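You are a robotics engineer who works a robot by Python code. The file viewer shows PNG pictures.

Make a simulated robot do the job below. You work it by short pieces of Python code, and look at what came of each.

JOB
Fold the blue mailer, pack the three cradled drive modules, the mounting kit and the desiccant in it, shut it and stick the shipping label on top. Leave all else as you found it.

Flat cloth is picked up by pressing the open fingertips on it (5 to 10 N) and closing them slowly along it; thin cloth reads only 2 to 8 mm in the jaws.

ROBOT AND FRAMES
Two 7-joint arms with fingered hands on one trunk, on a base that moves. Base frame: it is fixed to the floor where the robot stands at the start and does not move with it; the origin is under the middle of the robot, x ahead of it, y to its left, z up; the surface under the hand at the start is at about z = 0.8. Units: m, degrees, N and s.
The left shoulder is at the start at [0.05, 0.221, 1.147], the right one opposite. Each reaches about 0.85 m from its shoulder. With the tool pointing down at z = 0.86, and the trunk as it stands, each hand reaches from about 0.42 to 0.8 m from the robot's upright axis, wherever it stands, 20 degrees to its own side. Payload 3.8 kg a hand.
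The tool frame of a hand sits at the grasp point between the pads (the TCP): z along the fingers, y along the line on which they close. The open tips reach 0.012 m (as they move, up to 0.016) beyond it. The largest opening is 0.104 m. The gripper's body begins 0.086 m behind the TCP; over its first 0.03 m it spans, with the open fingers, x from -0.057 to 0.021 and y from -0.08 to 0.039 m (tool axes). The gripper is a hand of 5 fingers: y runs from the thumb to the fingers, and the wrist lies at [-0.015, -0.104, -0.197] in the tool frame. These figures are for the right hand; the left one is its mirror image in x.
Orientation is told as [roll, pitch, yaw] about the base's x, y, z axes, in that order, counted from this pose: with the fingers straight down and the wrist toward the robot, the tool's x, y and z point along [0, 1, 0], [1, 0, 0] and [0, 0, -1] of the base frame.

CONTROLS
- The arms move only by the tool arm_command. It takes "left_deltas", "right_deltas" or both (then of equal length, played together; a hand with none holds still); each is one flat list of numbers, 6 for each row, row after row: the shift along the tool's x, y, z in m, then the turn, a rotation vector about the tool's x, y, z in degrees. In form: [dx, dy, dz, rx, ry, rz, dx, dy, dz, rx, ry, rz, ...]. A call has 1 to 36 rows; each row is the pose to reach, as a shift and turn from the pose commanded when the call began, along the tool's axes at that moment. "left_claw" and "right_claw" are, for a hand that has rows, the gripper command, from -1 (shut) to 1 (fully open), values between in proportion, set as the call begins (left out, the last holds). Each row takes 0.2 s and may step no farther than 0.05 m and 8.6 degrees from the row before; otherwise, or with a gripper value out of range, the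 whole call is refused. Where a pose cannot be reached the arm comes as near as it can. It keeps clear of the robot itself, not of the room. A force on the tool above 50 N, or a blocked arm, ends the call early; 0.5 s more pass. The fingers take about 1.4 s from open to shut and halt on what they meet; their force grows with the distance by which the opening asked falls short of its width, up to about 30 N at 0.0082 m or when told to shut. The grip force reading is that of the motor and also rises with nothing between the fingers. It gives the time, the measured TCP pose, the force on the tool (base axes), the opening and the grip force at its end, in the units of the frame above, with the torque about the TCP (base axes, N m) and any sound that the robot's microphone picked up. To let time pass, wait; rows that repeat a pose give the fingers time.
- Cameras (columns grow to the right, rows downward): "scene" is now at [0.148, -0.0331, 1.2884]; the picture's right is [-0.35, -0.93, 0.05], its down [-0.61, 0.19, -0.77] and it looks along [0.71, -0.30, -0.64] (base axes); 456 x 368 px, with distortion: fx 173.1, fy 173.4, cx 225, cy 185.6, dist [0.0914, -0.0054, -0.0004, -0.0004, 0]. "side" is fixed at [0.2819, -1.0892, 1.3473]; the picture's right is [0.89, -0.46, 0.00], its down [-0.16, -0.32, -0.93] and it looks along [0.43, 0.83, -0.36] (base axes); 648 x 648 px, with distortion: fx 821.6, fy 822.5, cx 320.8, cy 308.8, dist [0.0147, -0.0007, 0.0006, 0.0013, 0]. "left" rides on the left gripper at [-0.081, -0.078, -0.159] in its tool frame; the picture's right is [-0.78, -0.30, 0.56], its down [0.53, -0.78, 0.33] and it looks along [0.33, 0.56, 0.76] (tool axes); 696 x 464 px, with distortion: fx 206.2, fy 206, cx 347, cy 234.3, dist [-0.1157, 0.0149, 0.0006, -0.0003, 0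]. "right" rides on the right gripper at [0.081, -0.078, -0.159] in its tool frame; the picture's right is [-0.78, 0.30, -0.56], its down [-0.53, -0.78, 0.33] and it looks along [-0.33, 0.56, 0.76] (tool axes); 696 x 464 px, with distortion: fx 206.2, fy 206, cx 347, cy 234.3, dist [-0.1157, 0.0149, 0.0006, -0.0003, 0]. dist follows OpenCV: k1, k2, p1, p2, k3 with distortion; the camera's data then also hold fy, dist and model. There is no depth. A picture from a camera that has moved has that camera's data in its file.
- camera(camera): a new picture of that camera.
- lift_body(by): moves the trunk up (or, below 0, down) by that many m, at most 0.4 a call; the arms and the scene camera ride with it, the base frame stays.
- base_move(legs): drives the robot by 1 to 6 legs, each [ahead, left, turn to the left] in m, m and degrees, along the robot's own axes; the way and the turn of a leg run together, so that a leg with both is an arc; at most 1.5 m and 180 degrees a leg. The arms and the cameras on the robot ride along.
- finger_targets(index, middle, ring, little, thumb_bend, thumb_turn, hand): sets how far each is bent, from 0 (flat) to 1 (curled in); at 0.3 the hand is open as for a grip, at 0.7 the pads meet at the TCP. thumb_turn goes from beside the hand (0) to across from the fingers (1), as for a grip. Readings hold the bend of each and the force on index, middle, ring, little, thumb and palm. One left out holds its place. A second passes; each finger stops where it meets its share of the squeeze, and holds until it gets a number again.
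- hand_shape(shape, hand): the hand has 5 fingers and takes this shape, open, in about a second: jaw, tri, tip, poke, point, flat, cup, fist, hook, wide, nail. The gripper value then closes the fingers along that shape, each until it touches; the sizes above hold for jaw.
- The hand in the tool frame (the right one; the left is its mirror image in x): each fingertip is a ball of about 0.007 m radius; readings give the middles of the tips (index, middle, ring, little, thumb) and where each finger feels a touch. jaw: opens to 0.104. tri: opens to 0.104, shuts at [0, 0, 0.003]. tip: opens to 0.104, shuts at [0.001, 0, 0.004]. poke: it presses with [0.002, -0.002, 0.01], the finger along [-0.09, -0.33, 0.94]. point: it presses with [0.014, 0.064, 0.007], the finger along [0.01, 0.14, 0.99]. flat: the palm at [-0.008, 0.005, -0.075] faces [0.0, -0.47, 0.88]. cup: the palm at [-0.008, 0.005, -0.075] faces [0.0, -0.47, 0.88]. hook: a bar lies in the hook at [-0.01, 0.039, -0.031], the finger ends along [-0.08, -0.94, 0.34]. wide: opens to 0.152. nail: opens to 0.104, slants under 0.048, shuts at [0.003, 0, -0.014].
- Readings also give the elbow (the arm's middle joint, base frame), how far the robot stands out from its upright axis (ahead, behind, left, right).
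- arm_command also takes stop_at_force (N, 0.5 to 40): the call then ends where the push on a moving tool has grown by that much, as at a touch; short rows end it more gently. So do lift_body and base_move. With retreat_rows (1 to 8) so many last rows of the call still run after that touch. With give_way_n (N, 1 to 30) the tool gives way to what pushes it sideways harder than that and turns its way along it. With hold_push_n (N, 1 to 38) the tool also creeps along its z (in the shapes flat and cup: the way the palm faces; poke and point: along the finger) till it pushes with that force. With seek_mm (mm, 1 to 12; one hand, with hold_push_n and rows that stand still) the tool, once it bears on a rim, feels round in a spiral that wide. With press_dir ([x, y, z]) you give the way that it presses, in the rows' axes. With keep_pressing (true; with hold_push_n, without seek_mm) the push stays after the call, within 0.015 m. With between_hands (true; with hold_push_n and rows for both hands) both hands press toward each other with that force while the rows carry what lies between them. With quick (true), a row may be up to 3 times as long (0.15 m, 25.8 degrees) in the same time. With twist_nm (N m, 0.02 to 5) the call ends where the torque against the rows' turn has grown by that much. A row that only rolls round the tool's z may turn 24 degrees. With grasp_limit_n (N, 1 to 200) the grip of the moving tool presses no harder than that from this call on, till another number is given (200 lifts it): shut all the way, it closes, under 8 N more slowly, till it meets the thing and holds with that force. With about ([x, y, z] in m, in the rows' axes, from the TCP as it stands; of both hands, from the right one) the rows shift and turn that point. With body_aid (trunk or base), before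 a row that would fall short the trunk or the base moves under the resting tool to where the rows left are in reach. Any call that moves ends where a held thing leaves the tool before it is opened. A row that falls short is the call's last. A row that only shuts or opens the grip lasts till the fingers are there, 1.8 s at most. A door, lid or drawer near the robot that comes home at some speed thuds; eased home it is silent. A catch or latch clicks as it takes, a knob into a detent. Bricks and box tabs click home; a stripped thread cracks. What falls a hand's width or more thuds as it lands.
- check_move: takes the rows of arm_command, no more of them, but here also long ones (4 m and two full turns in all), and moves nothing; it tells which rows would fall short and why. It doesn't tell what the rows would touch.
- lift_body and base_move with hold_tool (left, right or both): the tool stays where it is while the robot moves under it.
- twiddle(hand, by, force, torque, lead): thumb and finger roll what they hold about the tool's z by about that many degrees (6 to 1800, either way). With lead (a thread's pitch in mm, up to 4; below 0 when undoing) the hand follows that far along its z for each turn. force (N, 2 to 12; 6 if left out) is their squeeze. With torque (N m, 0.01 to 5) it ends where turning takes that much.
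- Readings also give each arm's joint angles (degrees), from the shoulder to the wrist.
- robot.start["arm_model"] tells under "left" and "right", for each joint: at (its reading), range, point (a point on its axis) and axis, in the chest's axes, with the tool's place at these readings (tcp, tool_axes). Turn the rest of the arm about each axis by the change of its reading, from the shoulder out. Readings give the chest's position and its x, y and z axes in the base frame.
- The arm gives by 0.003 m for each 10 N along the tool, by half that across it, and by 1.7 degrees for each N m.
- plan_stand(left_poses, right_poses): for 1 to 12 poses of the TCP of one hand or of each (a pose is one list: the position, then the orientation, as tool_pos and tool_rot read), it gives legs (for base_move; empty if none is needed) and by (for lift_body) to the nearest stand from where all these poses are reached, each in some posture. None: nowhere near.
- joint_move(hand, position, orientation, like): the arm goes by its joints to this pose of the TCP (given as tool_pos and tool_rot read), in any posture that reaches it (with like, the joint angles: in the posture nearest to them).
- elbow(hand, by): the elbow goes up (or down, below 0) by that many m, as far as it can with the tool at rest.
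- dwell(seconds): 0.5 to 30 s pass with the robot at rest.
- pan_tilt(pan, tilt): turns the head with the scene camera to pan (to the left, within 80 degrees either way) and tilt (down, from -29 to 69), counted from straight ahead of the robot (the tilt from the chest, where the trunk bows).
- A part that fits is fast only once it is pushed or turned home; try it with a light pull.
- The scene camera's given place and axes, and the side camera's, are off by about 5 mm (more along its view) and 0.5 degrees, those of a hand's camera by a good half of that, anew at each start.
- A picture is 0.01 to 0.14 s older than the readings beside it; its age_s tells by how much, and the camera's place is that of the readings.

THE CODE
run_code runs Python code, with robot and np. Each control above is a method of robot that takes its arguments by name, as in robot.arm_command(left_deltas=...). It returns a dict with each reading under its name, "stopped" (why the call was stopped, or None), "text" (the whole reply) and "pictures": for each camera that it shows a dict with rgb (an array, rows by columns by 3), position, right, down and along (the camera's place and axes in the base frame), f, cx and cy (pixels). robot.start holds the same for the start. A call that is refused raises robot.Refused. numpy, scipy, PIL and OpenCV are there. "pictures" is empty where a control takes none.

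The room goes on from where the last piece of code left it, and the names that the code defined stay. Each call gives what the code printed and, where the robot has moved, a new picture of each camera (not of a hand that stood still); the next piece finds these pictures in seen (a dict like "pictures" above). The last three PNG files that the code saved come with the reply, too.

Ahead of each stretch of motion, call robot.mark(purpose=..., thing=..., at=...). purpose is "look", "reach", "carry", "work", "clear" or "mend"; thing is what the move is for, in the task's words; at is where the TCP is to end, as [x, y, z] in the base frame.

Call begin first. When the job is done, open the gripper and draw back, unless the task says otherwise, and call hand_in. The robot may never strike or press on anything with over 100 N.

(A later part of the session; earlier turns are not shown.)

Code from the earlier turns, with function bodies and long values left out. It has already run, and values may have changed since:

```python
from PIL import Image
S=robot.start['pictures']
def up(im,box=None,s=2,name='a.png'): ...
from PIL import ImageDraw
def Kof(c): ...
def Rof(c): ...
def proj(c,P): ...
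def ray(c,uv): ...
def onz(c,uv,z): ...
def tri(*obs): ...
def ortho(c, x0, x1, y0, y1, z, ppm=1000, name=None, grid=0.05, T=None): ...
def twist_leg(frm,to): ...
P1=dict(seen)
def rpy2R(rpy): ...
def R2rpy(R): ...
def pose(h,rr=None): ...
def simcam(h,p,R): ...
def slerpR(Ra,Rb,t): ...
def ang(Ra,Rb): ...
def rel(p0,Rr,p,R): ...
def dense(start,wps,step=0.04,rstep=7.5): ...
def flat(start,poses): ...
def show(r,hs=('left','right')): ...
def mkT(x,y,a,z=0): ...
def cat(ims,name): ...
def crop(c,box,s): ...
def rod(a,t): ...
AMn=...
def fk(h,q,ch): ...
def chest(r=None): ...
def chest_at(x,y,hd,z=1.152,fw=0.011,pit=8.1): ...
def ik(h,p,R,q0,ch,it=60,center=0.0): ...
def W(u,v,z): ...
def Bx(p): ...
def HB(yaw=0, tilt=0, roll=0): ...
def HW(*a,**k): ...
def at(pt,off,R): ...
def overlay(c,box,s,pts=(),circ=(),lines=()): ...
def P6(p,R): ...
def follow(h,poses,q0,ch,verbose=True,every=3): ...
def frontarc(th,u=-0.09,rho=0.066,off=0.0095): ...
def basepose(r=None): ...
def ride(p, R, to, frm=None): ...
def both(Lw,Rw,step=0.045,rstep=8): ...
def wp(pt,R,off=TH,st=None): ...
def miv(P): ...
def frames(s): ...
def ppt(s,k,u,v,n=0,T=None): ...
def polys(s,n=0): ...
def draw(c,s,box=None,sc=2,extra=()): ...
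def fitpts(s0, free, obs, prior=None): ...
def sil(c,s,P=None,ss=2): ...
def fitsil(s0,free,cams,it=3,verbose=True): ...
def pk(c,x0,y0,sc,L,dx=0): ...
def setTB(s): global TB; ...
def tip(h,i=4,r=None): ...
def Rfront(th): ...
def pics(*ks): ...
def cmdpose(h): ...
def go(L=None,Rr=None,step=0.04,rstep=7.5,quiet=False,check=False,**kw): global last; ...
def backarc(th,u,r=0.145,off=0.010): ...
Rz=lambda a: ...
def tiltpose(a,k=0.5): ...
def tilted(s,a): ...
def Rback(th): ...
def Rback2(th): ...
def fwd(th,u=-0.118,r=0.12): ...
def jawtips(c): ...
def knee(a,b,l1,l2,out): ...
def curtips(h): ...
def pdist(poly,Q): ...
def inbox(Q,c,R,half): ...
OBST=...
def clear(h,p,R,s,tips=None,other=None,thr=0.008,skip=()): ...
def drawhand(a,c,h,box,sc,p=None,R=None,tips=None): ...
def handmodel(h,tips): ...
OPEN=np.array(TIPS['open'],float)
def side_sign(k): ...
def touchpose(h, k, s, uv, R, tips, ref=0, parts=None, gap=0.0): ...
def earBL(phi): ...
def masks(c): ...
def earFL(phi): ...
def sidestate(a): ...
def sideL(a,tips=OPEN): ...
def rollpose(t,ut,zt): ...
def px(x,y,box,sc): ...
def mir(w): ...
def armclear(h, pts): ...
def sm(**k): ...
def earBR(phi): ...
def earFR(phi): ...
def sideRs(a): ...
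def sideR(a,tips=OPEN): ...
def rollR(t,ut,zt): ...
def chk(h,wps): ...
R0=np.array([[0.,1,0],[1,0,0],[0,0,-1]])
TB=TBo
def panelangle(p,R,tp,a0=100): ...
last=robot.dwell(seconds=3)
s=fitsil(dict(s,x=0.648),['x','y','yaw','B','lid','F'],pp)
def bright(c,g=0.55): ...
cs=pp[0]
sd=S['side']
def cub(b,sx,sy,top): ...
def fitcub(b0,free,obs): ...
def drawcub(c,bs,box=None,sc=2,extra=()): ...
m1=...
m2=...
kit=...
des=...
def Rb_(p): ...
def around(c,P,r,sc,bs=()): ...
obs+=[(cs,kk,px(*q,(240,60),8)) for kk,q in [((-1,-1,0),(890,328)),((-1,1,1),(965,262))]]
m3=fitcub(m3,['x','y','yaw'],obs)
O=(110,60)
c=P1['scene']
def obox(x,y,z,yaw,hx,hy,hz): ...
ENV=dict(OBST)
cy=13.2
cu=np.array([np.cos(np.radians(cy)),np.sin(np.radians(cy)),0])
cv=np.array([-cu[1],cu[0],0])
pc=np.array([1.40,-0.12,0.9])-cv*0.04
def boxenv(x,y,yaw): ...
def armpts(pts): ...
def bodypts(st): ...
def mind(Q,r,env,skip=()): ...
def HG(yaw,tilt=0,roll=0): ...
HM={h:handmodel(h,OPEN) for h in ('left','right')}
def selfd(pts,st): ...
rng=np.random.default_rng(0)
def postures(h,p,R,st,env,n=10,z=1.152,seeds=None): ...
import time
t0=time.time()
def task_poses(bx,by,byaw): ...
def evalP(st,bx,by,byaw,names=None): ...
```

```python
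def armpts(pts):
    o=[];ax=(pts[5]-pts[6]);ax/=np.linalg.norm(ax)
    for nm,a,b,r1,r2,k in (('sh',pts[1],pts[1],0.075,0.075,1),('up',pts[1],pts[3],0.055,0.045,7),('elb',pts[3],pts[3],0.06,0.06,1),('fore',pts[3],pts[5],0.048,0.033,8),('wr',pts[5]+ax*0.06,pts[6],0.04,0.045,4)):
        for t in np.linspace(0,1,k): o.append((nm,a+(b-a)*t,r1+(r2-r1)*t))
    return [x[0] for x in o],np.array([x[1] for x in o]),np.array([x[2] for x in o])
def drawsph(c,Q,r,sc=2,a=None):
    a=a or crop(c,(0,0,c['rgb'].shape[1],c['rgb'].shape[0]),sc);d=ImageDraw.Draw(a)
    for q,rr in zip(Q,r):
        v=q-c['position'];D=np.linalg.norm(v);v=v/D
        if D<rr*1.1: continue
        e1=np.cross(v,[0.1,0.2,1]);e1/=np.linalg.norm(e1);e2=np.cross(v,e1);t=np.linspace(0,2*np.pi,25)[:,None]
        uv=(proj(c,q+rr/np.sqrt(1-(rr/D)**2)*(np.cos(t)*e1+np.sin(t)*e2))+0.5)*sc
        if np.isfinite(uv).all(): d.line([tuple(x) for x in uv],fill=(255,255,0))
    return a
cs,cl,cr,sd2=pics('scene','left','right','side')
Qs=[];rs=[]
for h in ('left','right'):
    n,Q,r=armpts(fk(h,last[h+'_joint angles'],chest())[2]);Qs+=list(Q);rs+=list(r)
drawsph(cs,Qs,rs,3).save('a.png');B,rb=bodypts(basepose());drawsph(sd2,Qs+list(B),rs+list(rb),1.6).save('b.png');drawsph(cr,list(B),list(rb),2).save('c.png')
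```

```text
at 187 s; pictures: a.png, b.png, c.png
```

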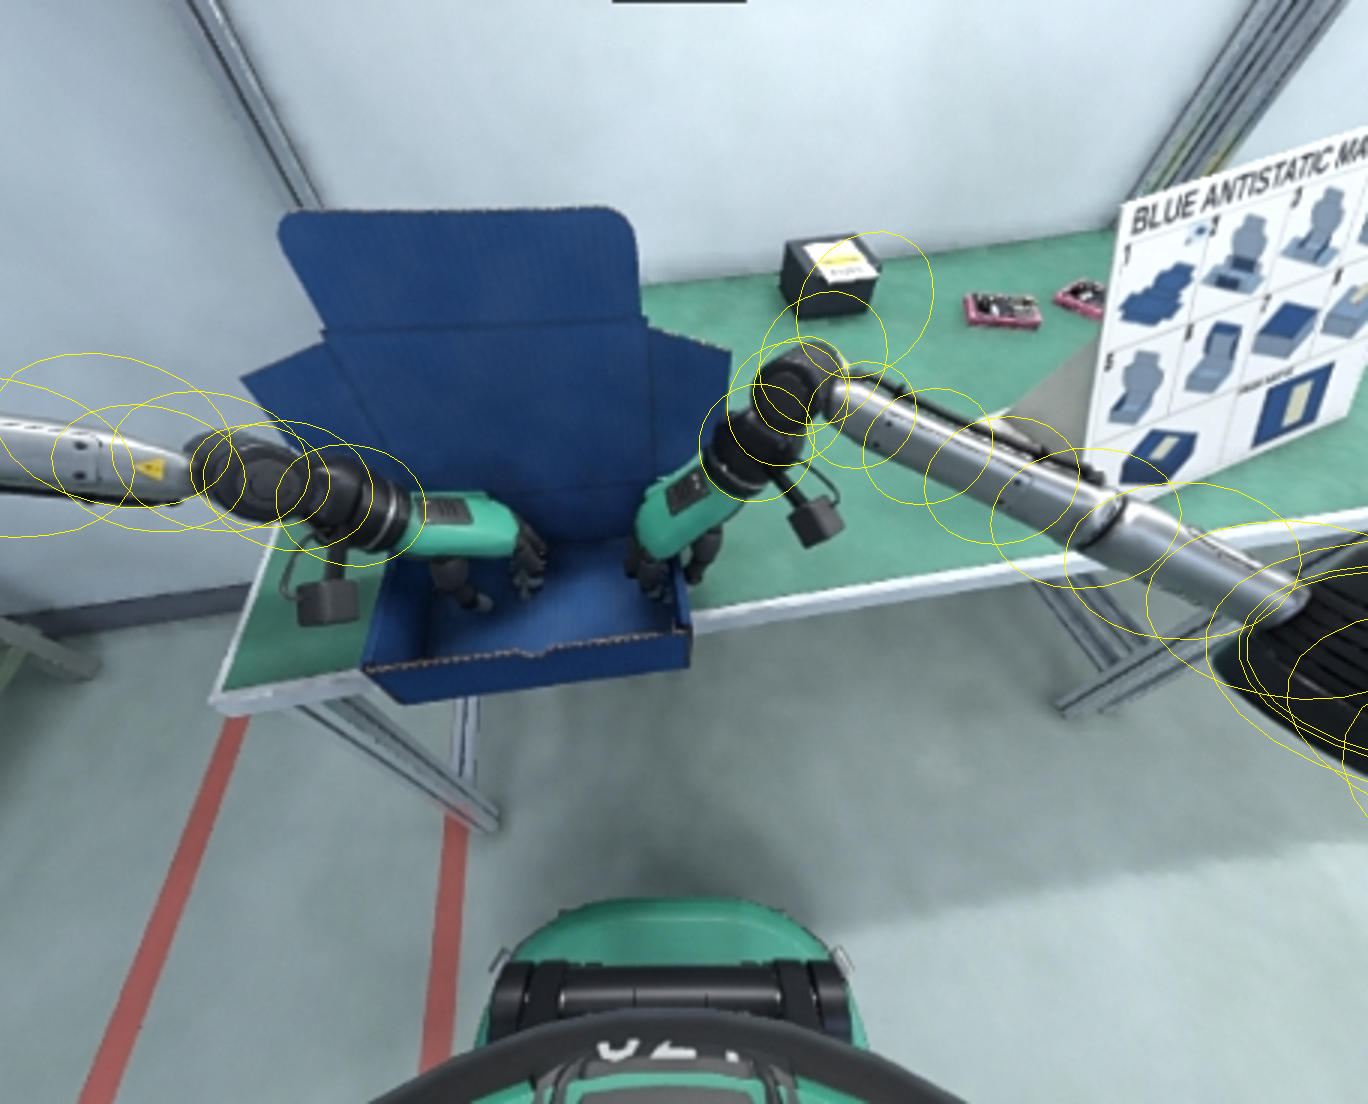

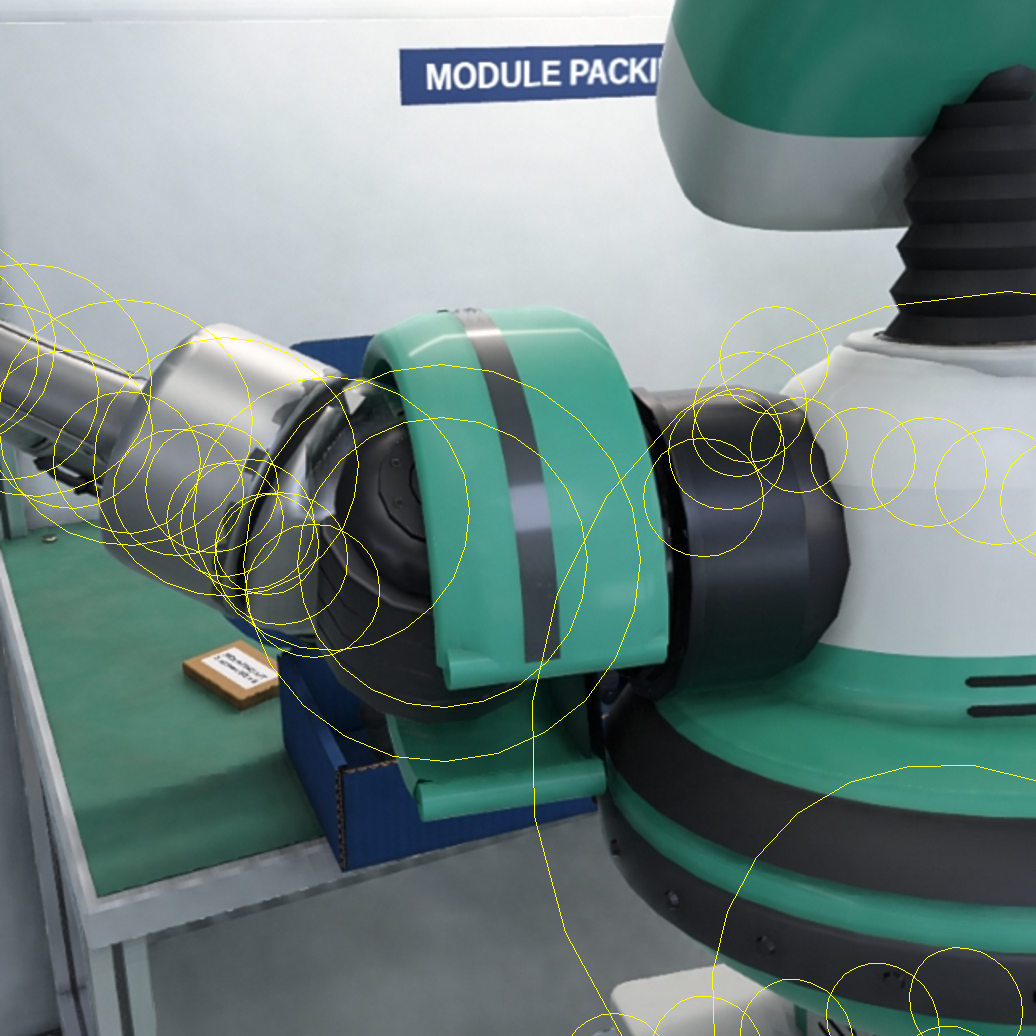

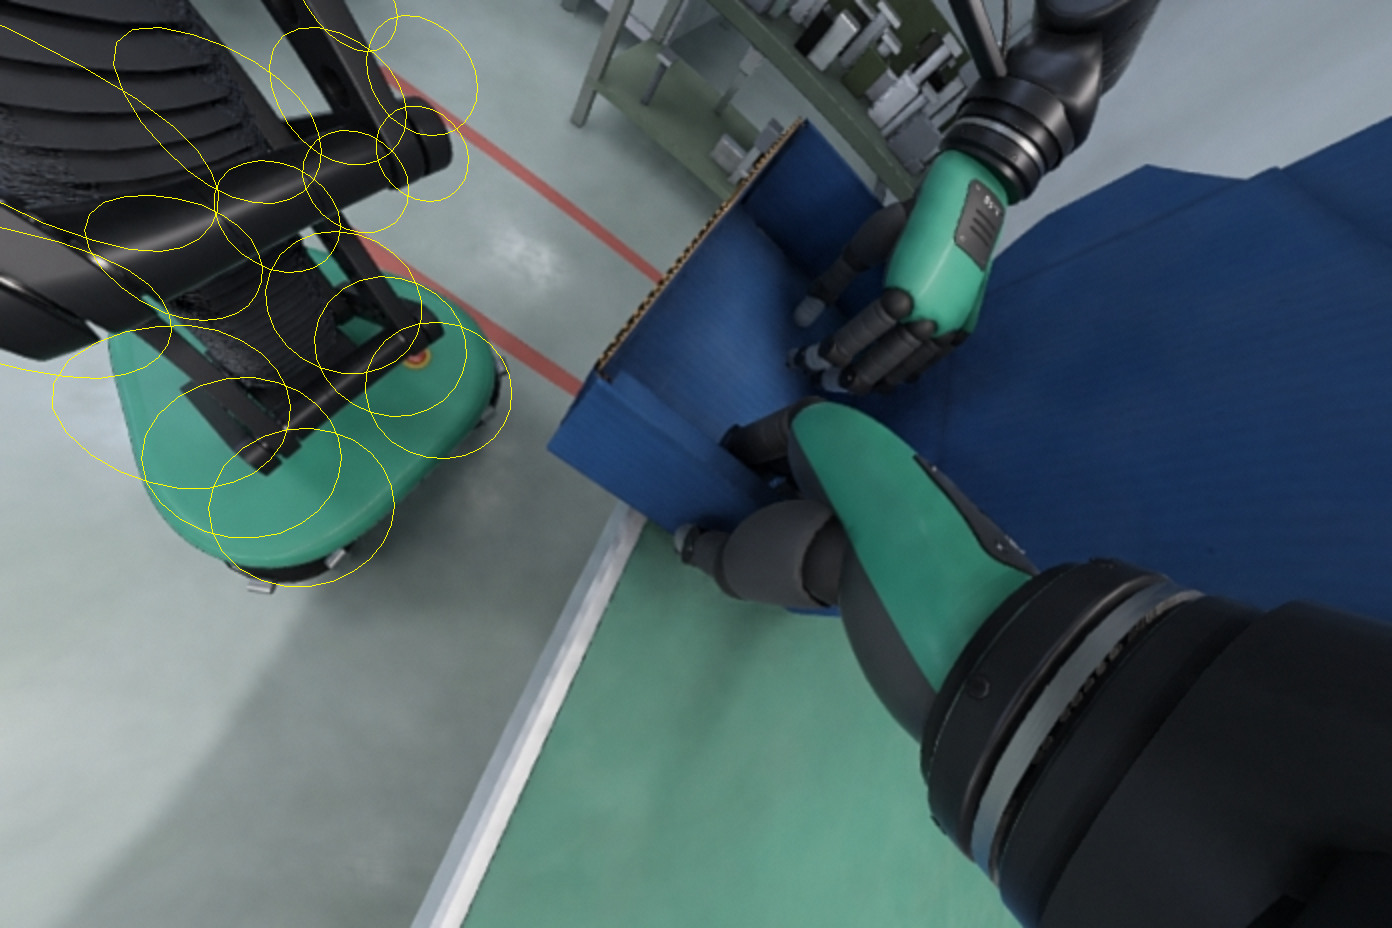

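```python
def armsph(h,q,ch):
    _,_,pts,axs=fk(h,q,ch);o=[]
    for nm,a,b,r1,r2,k in (('sh',pts[1],pts[1],0.08,0.08,1),('up',pts[1],pts[3],0.058,0.045,7),('elb',pts[3]-axs[3]*0.02,pts[3]+axs[3]*0.02,0.056,0.056,2),('fore',pts[3],pts[5],0.048,0.033,8),('wr',pts[5]-axs[5]*0.03,pts[5]+axs[5]*0.03,0.037,0.037,3),('wr',pts[6],pts[6],0.044,0.044,1)):
        for t in np.linspace(0,1,k): o.append((nm,a+(b-a)*t,r1+(r2-r1)*t))
    return [x[0] for x in o],np.array([x[1] for x in o]),np.array([x[2] for x in o]),pts
def state_clear(h,q,st,env,z=1.152,skip=('table','box')):
    ch=chest_at(*st,z=z);n,Q,r,pts=armsph(h,q,ch);d=mind(Q,r,env)
    p,R,_,_=fk(h,q,ch);hn,hp,hr=HM[h];e=mind(hp@R.T+p,hr,env,skip)
    return (round(d[0],3),d[1],n[d[2]]),(round(e[0],3),e[1],hn[e[2]]),pts[3]
def sim(h,q,st,wps,env,name='',z=1.152):
    ch=chest_at(*st,z=z);p,R,_,_=fk(h,q,ch);wa=(9,);wh=(9,);we=0;wdq=0;jm=999;rg=AMn[h]['rg']
    for p,R in dense((p,R),wps,0.02,4):
        qn,e,a,pts=ik(h,p,R,q,ch,40);wdq=max(wdq,np.abs(qn-q).max());q=qn;we=max(we,e);jm=min(jm,np.minimum(q-rg[:,0],rg[:,1]-q).min())
        a_,h_,el=state_clear(h,q,st,env,z);wa=min(wa,a_);wh=min(wh,h_)
    print(name,q.round().astype(int).tolist(),'elb',el.round(2),'err',round(we,3),'dq',round(wdq),'jm',round(jm),wa,wh);return q
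def arc(frm,leg,n=16):
    x,y,h=frm;o=[]
    for t in np.linspace(0,1,n+1)[1:]:
        th=np.radians(leg[2]*t);v=np.array(leg[:2])*t
        d=v if abs(th)<1e-6 else np.array([[np.sin(th),-(1-np.cos(th))],[1-np.cos(th),np.sin(th)]])@v/th
        o.append((*(np.array([x,y])+Rz(h)[:2,:2]@d),h+leg[2]*t))
    return o
def simbase(qs,stands,env,name='',z=1.152):
    wb=(9,);w={h:[(9,),(9,)] for h in qs}
    for a,b in zip(stands[:-1],stands[1:]):
        for st in arc(a,twist_leg(a,b)):
            B,rb=bodypts(st);d=mind(B,rb,env);wb=min(wb,(round(d[0],3),d[1],np.round(st,2).tolist()))
            for h,q in qs.items():
                a_,h_,_=state_clear(h,q,st,env,z,skip=());w[h]=[min(w[h][0],a_),min(w[h][1],h_)]
    print(name,'body',wb,w)
def inR(st,a,l,z,yaw,tilt=0,roll=0): return (mkT(*st)[:3,:3]@np.array([a,l,0])+np.array([st[0],st[1],z]),HG(st[2]+yaw,tilt,roll))
BP=(0.745,-0.15,-18);env=dict(ENV,**boxenv(*BP));TP=task_poses(*BP)
N=tuple(basepose());SA=(0.99,-0.578,5);SP=(0.72,-0.61,68)
up_=np.array([0,0,1.])
q=np.array(last['left_joint angles'],float)
p,R=pose('left')
q=sim('left',q,N,[(p+up_*0.1,R),inR(N,0.42,0.19,1.12,0,10)],ENV,'lift')
qr=sim('right',np.array(last['right_joint angles'],float),N,[(np.array([0.87,-0.21,0.83]),HG(164,-8)),(np.array([0.87,-0.22,0.92]),HG(160,0)),inR(N,0.34,-0.3,1.0,20,10)],ENV,'right rest')
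simbase({'left':q,'right':qr},[N,SA],env,'N->A')
P3=np.array([m3['x'],m3['y'],0.814]);P2=np.array([m2['x'],m2['y'],0.814])
q=sim('left',q,SA,[(np.array([1.42,-0.08,1.13]),HG(25,12,-5)),(P3+[-0.04,0.01,0.2],HG(28,12,-10)),(P3,HG(28,8,-10))],env,'pick3')
q=sim('left',q,SA,[(P3+[-0.04,0.01,0.2],HG(28,8,-10)),(np.array([1.42,-0.08,1.13]),HG(10,8,-10)),inR(SA,0.42,0.19,1.12,-40,8,-10)],env,'back')
simbase({'left':q,'right':qr},[SA,SP],env,'A->P')
q=sim('left',q,SP,[(TP['pl3'][1]+up_*0.12,HG(BP[2],8,-10)),(TP['pl3'][1],HG(BP[2],8,-10))],env,'place3')
```

```text
lift [31, 145, -1, 139, 5, 15, 170] elb [ 0.29 -0.69  1.38] err 0.078 dq 6 jm 2 (0.148, 'table', 'wr') (0.133, 'legL', 'thumb')
right rest [65, 133, -58, 142, 106, -28, 1] elb [ 1.09 -0.96  1.26] err 0.074 dq 8 jm 2 (0.148, 'table', 'wr') (0.18, 'card', 'wrist')
N->A body (0.024, 'table', [0.89, -0.58, 23.12]) {'left': [(0.156, 'tuck', 'wr'), (0.1, 'tuck', 'little')], 'right': [(0.361, 'card', 'wr'), (0.197, 'card', 'ring')]}
pick3 [-64, 130, 7, 55, 36, 13, 121] elb [ 1.19 -0.12  1.18] err 0.069 dq 66 jm 2 (0.065, 'card', 'up') (-0.001, 'card', 'thumb')
back [17, 139, 0, 124, -8, 36, 145] elb [ 1.   -0.16  1.37] err 0.0 dq 5 jm 2 (0.076, 'card', 'up') (0.043, 'prop', 'cam')
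A->P body (-0.017, 'table', [0.85, -0.56, 36.5]) {'left': [(0.097, 'tuck', 'wr'), (0.0, 'tuck', 'ring')], 'right': [(0.276, 'card', 'wr'), (0.112, 'card', 'index')]}
place3 [-58, 130, 29, 95, -10, 47, 82] elb [ 0.41 -0.22  1.2 ] err 0.0 dq 5 jm 8 (-0.01, 'lid', 'wr') (-0.008, 'lid', 'wrist')
at 187 s; pictures: none, as the robot has not moved
```

```python
c0=np.array([1.222,-0.347,0.8])
ENV.pop('prop',None)
for i,a in enumerate((0.095,0.352)):
    for j,(z,dep) in enumerate(((0.84,0.187),(0.92,0.168),(1.0,0.15))):
        ENV['prop%d%d'%(i,j)]=obox(*(c0+cu*a+cv*(dep-0.03))[:2],z,cy,0.008,0.03,0.04)
def best(h,p,R,st,env,z,n=10):
    ch=chest_at(*st,z=z);rg=AMn[h]['rg'];out=[]
    for i in range(n):
        q0=np.array([80,60,-90,70,70,-40,10.])+rng.normal(0,1,7)*[30,15,35,15,30,10,30]
        q,e,a,pts=ik(h,p,R,np.clip(q0,rg[:,0]+5,rg[:,1]-5),ch,50)
        if e>0.001 or a>0.5: continue
        a_,h_,el=state_clear(h,q,st,env,z);out.append((a_,q.round().astype(int).tolist(),el.round(2),h_))
    out.sort(key=lambda x:x[2][2]);return out
for z in (1.152,1.22,1.28):
    for st in [(0.99,-0.578,5),(1.04,-0.565,0),(1.08,-0.565,0),(1.1,-0.6,18),(1.16,-0.6,18)]:
        o=best('left',P3,HG(28),st,ENV,z,14)
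        print(z,st,[(x[0][0],x[2][2]) for x in o[::2]],o[len(o)//2][1] if o else None,o[0][3] if o else None)
```

```text
1.152 (0.99, -0.578, 5) [(0.026, np.float64(1.06)), (0.03, np.float64(1.07)), (0.035, np.float64(1.09)), (0.036, np.float64(1.09)), (0.036, np.float64(1.09)), (0.035, np.float64(1.09)), (0.042, np.float64(1.11))] [79, 62, -85, 49, 82, -39, 15] (0.036, 'prop11', 'cam')
1.152 (1.04, -0.565, 0) [(0.004, np.float64(0.96)), (0.039, np.float64(1.1)), (0.042, np.float64(1.11)), (0.044, np.float64(1.12)), (0.044, np.float64(1.12)), (0.045, np.float64(1.13)), (0.052, np.float64(1.15))] [77, 83, -90, 73, 76, -35, 28] (0.036, 'prop11', 'cam')
1.152 (1.08, -0.565, 0) [(0.036, np.float64(1.13)), (0.036, np.float64(1.13)), (0.037, np.float64(1.14)), (0.037, np.float64(1.14)), (0.037, np.float64(1.14)), (0.037, np.float64(1.14)), (0.038, np.float64(1.14))] [32, 91, -47, 81, 75, -33, 32] (0.036, 'prop11', 'cam')
1.152 (1.1, -0.6, 18) [(-0.045, np.float64(0.96)), (0.011, np.float64(1.04)), (0.016, np.float64(1.07)), (0.019, np.float64(1.08)), (0.02, np.float64(1.08)), (0.023, np.float64(1.09)), (0.029, np.float64(1.11))] [70, 60, -70, 62, 72, -43, 14] (0.036, 'prop11', 'cam')
1.152 (1.16, -0.6, 18) [(-0.012, np.float64(1.0)), (0.012, np.float64(1.09)), (0.019, np.float64(1.11)), (0.024, np.float64(1.12)), (0.024, np.float64(1.12)), (0.038, np.float64(1.15)), (0.048, np.float64(1.16))] [84, 74, -95, 76, 78, -35, 20] (0.036, 'prop11', 'cam')
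1.22 (0.99, -0.578, 5) [(0.015, np.float64(1.11)), (0.016, np.float64(1.12)), (0.024, np.float64(1.12)), (0.031, np.float64(1.13)), (0.037, np.float64(1.14)), (0.035, np.float64(1.14)), (0.055, np.float64(1.16))] [74, 53, -90, 35, 93, -30, 6] (0.036, 'prop11', 'cam')
1.22 (1.04, -0.565, 0) [(0.073, np.float64(1.15)), (0.079, np.float64(1.16)), (0.084, np.float64(1.17)), (0.081, np.float64(1.17)), (0.085, np.float64(1.18)), (0.085, np.float64(1.18)), (0.097, np.float64(1.2))] [85, 76, -111, 65, 82, -23, 31] (0.036, 'prop11', 'cam')
1.22 (1.08, -0.565, 0) [(0.055, np.float64(1.12)), (0.084, np.float64(1.18)), (0.085, np.float64(1.18)), (0.086, np.float64(1.18)), (0.09, np.float64(1.19)), (0.09, np.float64(1.19)), (0.091, np.float64(1.19))] [72, 84, -98, 74, 73, -23, 36] (0.036, 'prop11', 'cam')
1.22 (1.1, -0.6, 18) [(0.0, np.float64(1.08)), (0.029, np.float64(1.12)), (0.048, np.float64(1.14)), (0.053, np.float64(1.15)), (0.063, np.float64(1.16)), (0.064, np.float64(1.16)), (0.078, np.float64(1.19))] [83, 55, -106, 52, 93, -26, 12] (0.036, 'prop11', 'cam')
1.22 (1.16, -0.6, 18) [(-0.043, np.float64(0.99)), (0.0, np.float64(1.06)), (0.045, np.float64(1.12)), (0.063, np.float64(1.15)), (0.072, np.float64(1.17)), (0.08, np.float64(1.18)), (0.094, np.float64(1.21))] [83, 67, -106, 68, 82, -24, 21] (0.036, 'prop11', 'cam')
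1.28 (0.99, -0.578, 5) [] None None
1.28 (1.04, -0.565, 0) [(0.039, np.float64(1.13)), (0.095, np.float64(1.19)), (0.095, np.float64(1.19)), (0.096, np.float64(1.2)), (0.096, np.float64(1.21)), (0.096, np.float64(1.22)), (0.094, np.float64(1.23))] [75, 67, -112, 53, 92, -15, 25] (0.036, 'prop11', 'cam')
1.28 (1.08, -0.565, 0) [(0.097, np.float64(1.19)), (0.098, np.float64(1.21)), (0.098, np.float64(1.21)), (0.099, np.float64(1.22)), (0.099, np.float64(1.22)), (0.1, np.float64(1.23)), (0.101, np.float64(1.24))] [70, 76, -106, 64, 75, -14, 39] (0.037, 'prop11', 'cam')
1.28 (1.1, -0.6, 18) [(-0.02, np.float64(1.11)), (0.007, np.float64(1.13)), (0.026, np.float64(1.15)), (0.038, np.float64(1.16)), (0.047, np.float64(1.17)), (0.06, np.float64(1.18)), (0.066, np.float64(1.19))] [66, 46, -80, 37, 88, -27, -1] (0.036, 'prop11', 'cam')
1.28 (1.16, -0.6, 18) [(0.005, np.float64(1.11)), (0.043, np.float64(1.15)), (0.057, np.float64(1.16)), (0.07, np.float64(1.18)), (0.081, np.float64(1.19)), (0.086, np.float64(1.2)), (0.089, np.float64(1.23))] [67, 61, -93, 57, 83, -21, 14] (0.036, 'prop11', 'cam')
at 187 s; pictures: none, as the robot has not moved
```

```python
BP=(0.745,-0.15,-12);env=dict(ENV,**boxenv(*BP));TP=task_poses(*BP)
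SA=(1.07,-0.585,6);SP=(0.72,-0.612,68);SM=(0.93,-0.64,42);ZH=1.242
def fullsim(q):
    simbase({'left':q,'right':qr},[N,(0.9,-0.69,42),SA],env,'N->A',ZH)
    q=sim('left',q,SA,[(np.array([1.5,-0.16,1.12]),HG(25)),(P3+[-0.02,0.01,0.3],HG(28)),(P3+[0,0,0.15],HG(28)),(P3,HG(28))],env,'pick3',ZH)
    q=sim('left',q,SA,[(P3+[0,0,0.15],HG(28)),(P3+[-0.02,0.01,0.3],HG(20)),(np.array([1.5,-0.16,1.12]),HG(0)),inR(SA,0.47,0.13,1.11,-40)],env,'back',ZH)
    simbase({'left':q,'right':qr},[SA,SM,SP],env,'A->P',ZH)
    q=sim('left',q,SP,[(TP['pl3'][1]+up_*0.12,HG(BP[2])),(TP['pl3'][1],HG(BP[2]))],env,'place3',ZH)
    q=sim('left',q,SP,[(TP['pl3'][1]+up_*0.12,HG(BP[2])),inR(SP,0.45,0.13,1.11,-30)],env,'out',ZH)
    simbase({'left':q,'right':qr},[SP,SM,SA],env,'P->A',ZH)
    q=sim('left',q,SA,[(np.array([1.42,-0.16,1.12]),HG(-24)),(P2+[0,0.0,0.28],HG(-24)),(P2,HG(-24))],env,'pick2',ZH)
    q=sim('left',q,SA,[(P2+[0,0.0,0.28],HG(-24)),(np.array([1.42,-0.16,1.12]),HG(-10)),inR(SA,0.44,0.13,1.11,0)],env,'back',ZH)
    simbase({'left':q,'right':qr},[SA,SM,SP],env,'A->P',ZH)
    q=sim('left',q,SP,[(TP['pl2'][1]+up_*0.12,HG(BP[2]+90)),(TP['pl2'][1],HG(BP[2]+90))],env,'place2',ZH)
    return q
qr=sim('right',np.array(last['right_joint angles'],float),N,[(np.array([0.88,-0.19,0.83]),HG(169,-8)),(np.array([0.88,-0.2,0.92]),HG(165,0)),inR(N,0.43,-0.33,0.96,10,0)],ENV,'right rest')
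q=np.array(last['left_joint angles'],float);p,R=pose('left')
qa=sim('left',q,N,[(p+up_*0.1,R),inR(N,0.47,0.17,1.03,-20)],ENV,'lift')
fullsim(qa)
print('--- other family')
qb=ik('left',*inR(N,0.47,0.17,1.03,0),[90,45,-80,100,50,-80,30],chest_at(*N))[0];print(qb.round(),state_clear('left',qb,N,ENV))
fullsim(qb);
```

```text
right rest [54, 101, -48, 131, 79, -51, 29] elb [ 1.18 -0.84  1.19] err 0.0 dq 8 jm 13 (0.131, 'card', 'wr') (0.115, 'card', 'little')
lift [-1, 145, 6, 126, -16, 12, 170] elb [ 0.32 -0.57  1.38] err 0.018 dq 6 jm 2 (0.148, 'table', 'wr') (0.133, 'legL', 'thumb')
N->A body (0.048, 'table', [1.03, -0.6, 12.75]) {'left': [(0.163, 'tuck', 'wr'), (0.064, 'card', 'ring')], 'right': [(0.293, 'card', 'wr'), (0.143, 'card', 'ring')]}
pick3 [-64, 133, 0, 61, 57, 8, 98] elb [ 1.27 -0.13  1.27] err 0.073 dq 66 jm 2 (0.093, 'card', 'wr') (-0.009, 'card', 'index')
back [-11, 145, 18, 121, -36, 20, 170] elb [ 1.18 -0.19  1.46] err 0.006 dq 7 jm 2 (0.102, 'card', 'fore') (0.038, 'card', 'cam')
A->P body (0.036, 'table', [1.0, -0.6, 21.75]) {'left': [(0.117, 'tuck', 'wr'), (-0.007, 'tuck', 'ring')], 'right': [(0.211, 'card', 'wr'), (0.056, 'card', 'index')]}
place3 [-64, 136, 23, 99, -2, 22, 71] elb [ 0.44 -0.21  1.28] err 0.0 dq 22 jm 2 (0.019, 'lid', 'wr') (-0.01, 'tuck', 'little')
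out [-3, 145, 12, 128, -22, 12, 170] elb [ 0.41 -0.35  1.47] err 0.022 dq 18 jm 2 (0.022, 'lid', 'wr') (0.002, 'tuck', 'little')
P->A body (0.036, 'table', [1.0, -0.6, 21.75]) {'left': [(0.129, 'tuck', 'wr'), (0.011, 'tuck', 'ring')], 'right': [(0.214, 'prop02', 'wr'), (0.062, 'prop02', 'ring')]}
pick2 [55, 83, -88, 54, -21, 48, 84] elb [ 1.12 -0.07  1.19] err 0.0 dq 9 jm 2 (0.1, 'wall', 'wr') (0.039, 'card', 'index')
back [8, 145, 7, 135, 16, 5, 170] elb [ 1.11 -0.19  1.48] err 0.079 dq 11 jm 2 (0.1, 'wall', 'wr') (0.04, 'card', 'index')
A->P body (0.036, 'table', [1.0, -0.6, 21.75]) {'left': [(0.159, 'tuck', 'wr'), (0.05, 'tuck', 'ring')], 'right': [(0.211, 'card', 'wr'), (0.056, 'card', 'index')]}
place2 [-64, 145, 35, 118, 31, -58, 132] elb [ 0.48 -0.2   1.29] err 0.081 dq 56 jm 2 (0.072, 'lid', 'wr') (-0.018, 'lid', 'middleP')
--- other family
[ 91.  61. -67. 128.  64. -89.  63.] ((0.285, 'table', 'elb'), (0.286, 'legL', 'thumb'), array([ 0.2663, -0.4551,  1.1368]))
N->A body (0.048, 'table', [1.03, -0.6, 12.75]) {'left': [(0.051, 'tuck', 'elb'), (0.045, 'card', 'middle')], 'right': [(0.293, 'card', 'wr'), (0.143, 'card', 'ring')]}
pick3 [62, 69, -81, 58, 79, -27, 20] elb [ 1.18 -0.09  1.16] err 0.0 dq 5 jm 16 (0.075, 'card', 'elb') (0.036, 'prop11', 'cam')
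back [88, 62, -67, 121, 82, -70, 20] elb [ 1.23 -0.1   1.22] err 0.0 dq 5 jm 21 (0.085, 'card', 'elb') (0.041, 'card', 'cam')
A->P body (0.036, 'table', [1.0, -0.6, 21.75]) {'left': [(0.035, 'tuck', 'elb'), (-0.013, 'tuck', 'ring')], 'right': [(0.211, 'card', 'wr'), (0.056, 'card', 'index')]}
place3 [58, 63, -78, 99, 103, -45, -62] elb [ 0.35 -0.27  1.14] err 0.0 dq 7 jm 22 (0.013, 'lid', 'wr') (-0.01, 'tuck', 'little')
out [89, 63, -67, 128, 75, -74, 35] elb [ 0.36 -0.25  1.22] err 0.0 dq 7 jm 16 (0.013, 'lid', 'wr') (0.004, 'tuck', 'little')
P->A body (0.036, 'table', [1.0, -0.6, 21.75]) {'left': [(0.036, 'tuck', 'elb'), (0.001, 'tuck', 'ring')], 'right': [(0.214, 'prop02', 'wr'), (0.062, 'prop02', 'ring')]}
pick2 [63, 83, -98, 54, 162, -48, -97] elb [ 1.12 -0.07  1.2 ] err 0.0 dq 9 jm 2 (0.099, 'wall', 'wr') (0.039, 'card', 'index')
back [104, 58, -82, 133, 65, -88, 74] elb [ 1.25 -0.11  1.26] err 0.0 dq 14 jm 4 (0.096, 'tuck', 'elb') (0.04, 'card', 'index')
A->P body (0.036, 'table', [1.0, -0.6, 21.75]) {'left': [(0.072, 'tuck', 'elb'), (0.003, 'tuck', 'ring')], 'right': [(0.211, 'card', 'wr'), (0.056, 'card', 'index')]}
place2 [74, 45, -105, 116, 21, -73, 101] elb [ 0.44 -0.22  1.14] err 0.0 dq 3 jm 10 (0.043, 'box', 'wr') (0.009, 'lid', 'middleP')
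at 187 s; pictures: none, as the robot has not moved
```

```python
q=np.array(last['left_joint angles'],float);p,R=pose('left')
envN=dict(ENV,**boxenv(s['x'],s['y'],s['yaw']))
pL1=np.array([0.585,-0.345,0.95])
qa=sim('left',q,N,[(p+up_*0.1,R),(pL1,HG(10))],envN,'lift')
TRV=(0.46,0.15,1.06)
qb=ik('left',*inR(N,*TRV,0),[90,55,-70,120,60,-80,50],chest_at(*N))[0];print(qb.round())
for t in np.linspace(0,1,9):
    qq=qa+(qb-qa)*t;pp_,RR,_,_=fk('left',qq,chest_at(*N));print(pp_.round(3),RR[:,2].round(2),state_clear('left',qq,N,env,skip=())[:2])
for a,l,z,yw in ((0.33,-0.42,0.93,-10),(0.36,-0.42,0.92,10),(0.3,-0.45,0.92,0)):
    qr=sim('right',np.array(last['right_joint angles'],float),N,[(np.array([0.88,-0.19,0.83]),HG(169,-8)),(np.array([0.88,-0.2,0.92]),HG(165,0)),(np.array([1.0,-0.38,0.93]),HG(120,0)),inR(N,a,l,z,yw,0)],ENV,'right rest')
    simbase({'left':qb,'right':qr},[N,(0.9,-0.69,42),SA,SM,SP],env,'N->A->P',ZH)
```

```text
lift [-21, 110, 24, 129, -61, 40, 149] elb [ 0.22 -0.53  1.23] err 0.0 dq 4 jm 15 (0.039, 'lid', 'wr') (0.006, 'lid', 'little')
[ 95.  57. -66. 127.  67. -94.  65.]
[ 0.585 -0.345  0.95 ] [ 0. -0. -1.] ((0.23, 'box', 'wr'), (0.105, 'box', 'ring'))
[ 0.618 -0.3    1.026] [ 0.39  0.15 -0.91] ((0.258, 'box', 'wr'), (0.155, 'box', 'thumb'))
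[ 0.617 -0.246  1.108] [ 0.62  0.37 -0.69] ((0.283, 'box', 'wr'), (0.156, 'tuck', 'ring'))
[ 0.589 -0.197  1.167] [ 0.66  0.56 -0.49] ((0.289, 'lid', 'wr'), (0.154, 'tuck', 'ring'))
[ 0.562 -0.161  1.184] [ 0.6   0.67 -0.44] ((0.284, 'tuck', 'wr'), (0.16, 'tuck', 'middle'))
[ 0.561 -0.146  1.164] [ 0.54  0.65 -0.54] ((0.271, 'tuck', 'wr'), (0.137, 'tuck', 'index'))
[ 0.59  -0.163  1.125] [ 0.47  0.5  -0.73] ((0.26, 'tuck', 'wr'), (0.097, 'tuck', 'index'))
[ 0.621 -0.213  1.085] [ 0.32  0.25 -0.92] ((0.264, 'tuck', 'wr'), (0.114, 'tuck', 'index'))
[ 0.626 -0.284  1.06 ] [ 0. -0. -1.] ((0.288, 'tuck', 'wr'), (0.167, 'box', 'middle'))
right rest [55, 131, -66, 141, 72, -31, 44] elb [ 1.1  -0.93  1.27] err 0.0 dq 8 jm 3 (0.135, 'card', 'wr') (0.142, 'card', 'little')
N->A->P body (0.036, 'table', [1.0, -0.6, 21.75]) {'left': [(0.055, 'tuck', 'elb'), (0.023, 'tuck', 'middle')], 'right': [(0.287, 'prop02', 'wr'), (0.162, 'card', 'index')]}
right rest [52, 124, -64, 131, 99, -27, 1] elb [ 1.13 -0.91  1.26] err 0.0 dq 8 jm 13 (0.135, 'card', 'wr') (0.127, 'card', 'little')
N->A->P body (0.036, 'table', [1.0, -0.6, 21.75]) {'left': [(0.055, 'tuck', 'elb'), (0.023, 'tuck', 'middle')], 'right': [(0.255, 'prop02', 'wr'), (0.128, 'card', 'index')]}
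right rest [56, 137, -74, 137, 100, -21, 2] elb [ 1.08 -0.95  1.28] err 0.0 dq 8 jm 7 (0.135, 'card', 'wr') (0.146, 'card', 'little')
N->A->P body (0.036, 'table', [1.0, -0.6, 21.75]) {'left': [(0.055, 'tuck', 'elb'), (0.023, 'tuck', 'middle')], 'right': [(0.316, 'prop02', 'wr'), (0.188, 'card', 'index')]}
at 187 s; pictures: none, as the robot has not moved
```

```python
c=S['scene']
print('opposite bench corner',onz(c,px(1590-912,112,(110,60),4.5),0.8).round(2),onz(c,px(1722-912,178,(110,60),4.5),0.8).round(2),'bin',onz(c,px(1535-912,305,(110,60),4.5),0).round(2))
Image.fromarray(c['rgb']).resize((1368,1104),Image.BICUBIC).save('a.png')
for a,l,z,yw,tl in ((0.42,-0.36,0.92,-10,45),(0.40,-0.36,0.9,0,40),(0.38,-0.40,0.9,-10,40)):
    qr=sim('right',np.array(last['right_joint angles'],float),N,[(np.array([0.88,-0.19,0.83]),HG(169,-8)),(np.array([0.88,-0.2,0.92]),HG(165,0)),(np.array([1.0,-0.33,0.93]),HG(120,20)),inR(N,a,l,z,yw,tl)],ENV,'right rest')
    simbase({'right':qr},[N,(0.9,-0.69,42),SA,SM,SP],env,'N->A->P',ZH);simbase({'right':qr},[SP,(0.72,-0.612,70)],env,'low',1.152)
```

```text
opposite bench corner [ 2.58 -1.5   0.8 ] [ 1.84 -1.45  0.8 ] bin [ 3.08 -1.69  0.  ]
right rest [80, 109, -115, 142, -45, -53, 120] elb [ 1.16 -0.89  1.16] err 0.012 dq 26 jm 2 (0.122, 'card', 'wr') (0.12, 'card', 'ring')
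N->A->P body (0.036, 'table', [1.0, -0.6, 21.75]) {'right': [(0.226, 'card', 'wr'), (0.086, 'prop02', 'index')]}
low body (0.047, 'table', [0.72, -0.61, 68.12]) {'right': [(0.162, 'table', 'wr'), (0.034, 'card', 'index')]}
right rest [114, 130, -139, 141, -36, -19, 95] elb [ 1.09 -0.97  1.08] err 0.0 dq 26 jm 3 (0.122, 'card', 'wr') (0.127, 'card', 'ring')
N->A->P body (0.036, 'table', [1.0, -0.6, 21.75]) {'right': [(0.241, 'card', 'wr'), (0.091, 'card', 'index')]}
low body (0.047, 'table', [0.72, -0.61, 68.12]) {'right': [(0.171, 'table', 'wr'), (0.029, 'card', 'index')]}
right rest [110, 135, -137, 142, -38, -25, 98] elb [ 1.08 -0.99  1.09] err 0.004 dq 25 jm 2 (0.122, 'card', 'wr') (0.123, 'card', 'ring')
N->A->P body (0.036, 'table', [1.0, -0.6, 21.75]) {'right': [(0.261, 'card', 'wr'), (0.126, 'prop02', 'index')]}
low body (0.047, 'table', [0.72, -0.61, 68.12]) {'right': [(0.186, 'table', 'wr'), (0.066, 'card', 'index')]}
at 187 s; pictures: a.png
```

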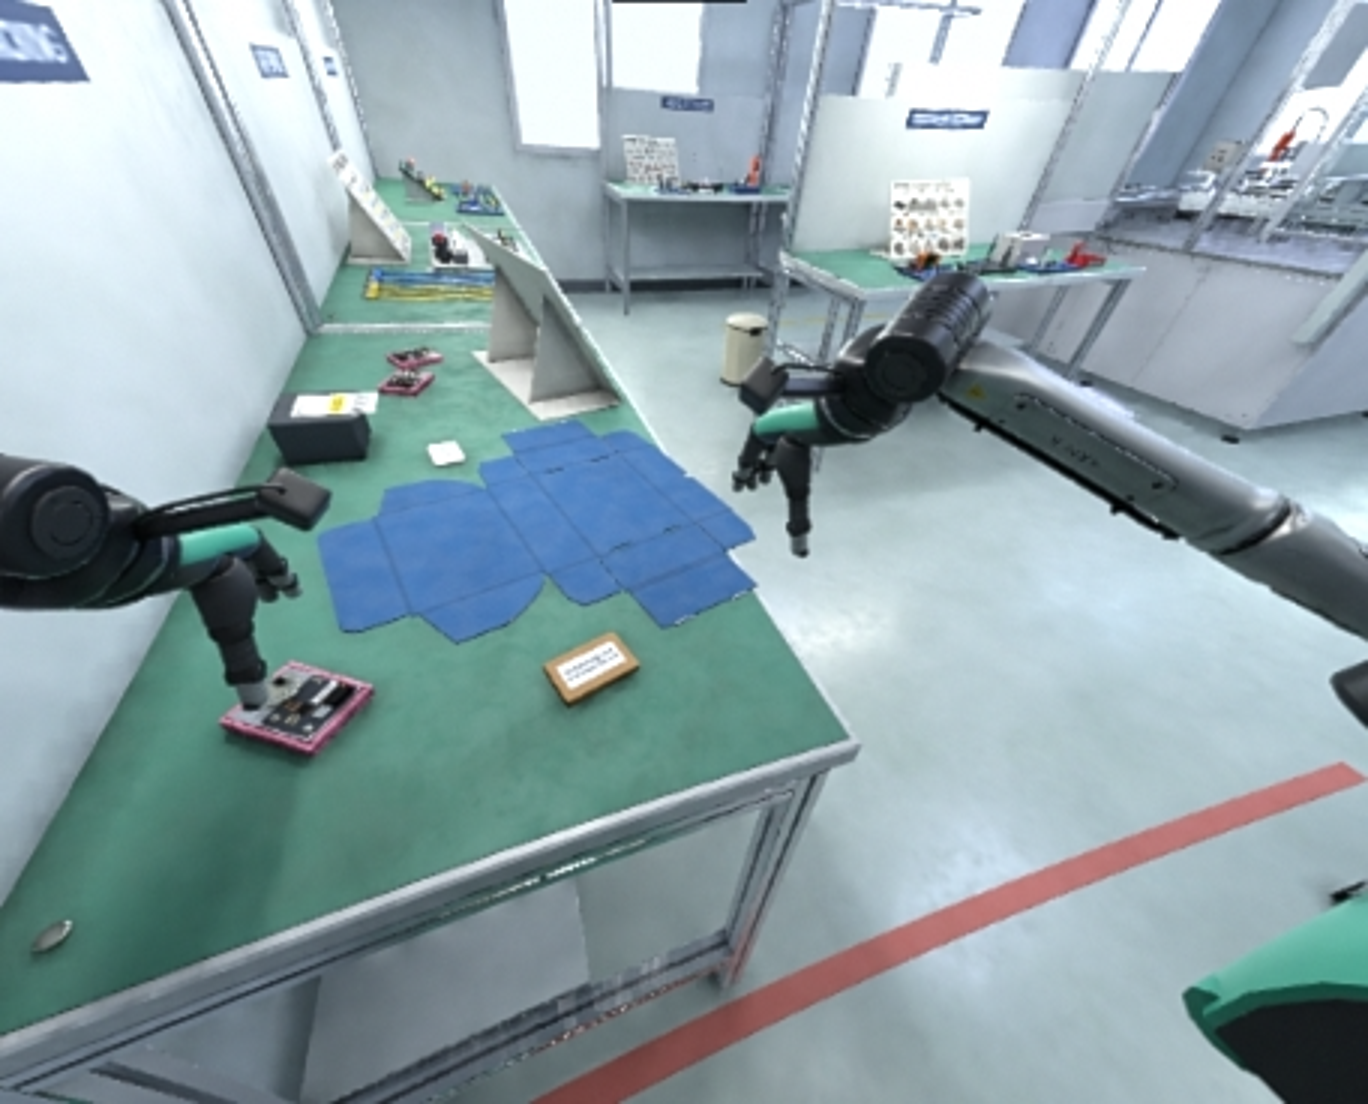

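```python
pr_,Rr_=cmdpose('right');o0=np.array([s['x'],s['y'],0.8]);o1=np.array([BP[0],BP[1],0.8]);dy=BP[2]-s['yaw']
fr=[0,0,0,0.04,0.14,0.3,0.48,0.66,0.82,0.94,1.0]
wr=[(o0+(o1-o0)*f+Rz(dy*f)@(pr_-o0)+up_*0.001,Rz(dy*f)@Rr_) for f in fr]
p,R=pose('left');d=TB[:3,1]*-0.008
wl=[(p+up_*0.025+d,R),(p+up_*0.065+d,R),(p+up_*0.105+d,R),(pL1,HG(12),0.02)]
print(go(L=wl,Rr=wr,step=0.049,check=True))
robot.mark(purpose='carry',thing='blue mailer, onto the bench for packing',at=[float(x) for x in wr[-1][0]])
r=go(L=wl,Rr=wr,step=0.049)
print([l for l in r['text'].split('\n') if 'heard' in l])
pp=pics('scene','left','right')
s=fitsil(dict(s,x=BP[0],y=BP[1],yaw=BP[2]),['x','y','yaw','B','lid'],pp);setTB(s)
draw(pp[0],s,(100,30,330,220),5).save('a.png');draw(pp[1],s).save('b.png')
```

```text
CHECK 11 rows: every row is in reach
left fingertips at the last pose, as now bent (base frame): [[0.605, -0.348, 0.942], [0.601, -0.331, 0.943], [0.597, -0.315, 0.946], [0.596, -0.301, 0.958], [0.564, -0.35, 0.943]]
right fingertips at the last pose, as now bent (base frame): [[0.858, -0.191, 0.82], [0.861, -0.174, 0.821], [0.864, -0.159, 0.824], [0.863, -0.142, 0.835], [0.877, -0.188, 0.825]]
True
t 190.7 stopped: None  []
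  left [0.5825, -0.3461, 0.947] [-0.3, 0.0, 12.0] F [-0.9, -0.5, -1.0] open 0.0263 ff [0.1, 0.0, 0.0, 0.0, 0.0, 0.0] q [-16.1, 109.4, 19.3, 131.0, -62.6, 39.7, 151.3]
  right [0.8815, -0.1898, 0.8265] [0.0, 8.0, 170.2] F [0.3, -0.8, 1.0] open 0.0113 ff [12.6, 5.3, 3.6, 0.0, 21.3, 0.1] q [74.8, 16.6, -60.7, 49.9, 85.5, -79.7, -67.6]
[]
{'x': 0.748, 'y': -0.15, 'yaw': -13.2, 'B': 87.5, 'lid': -2.1} 38.72
at 191 s; pictures: scene, right, left, side, a.png, b.png
```

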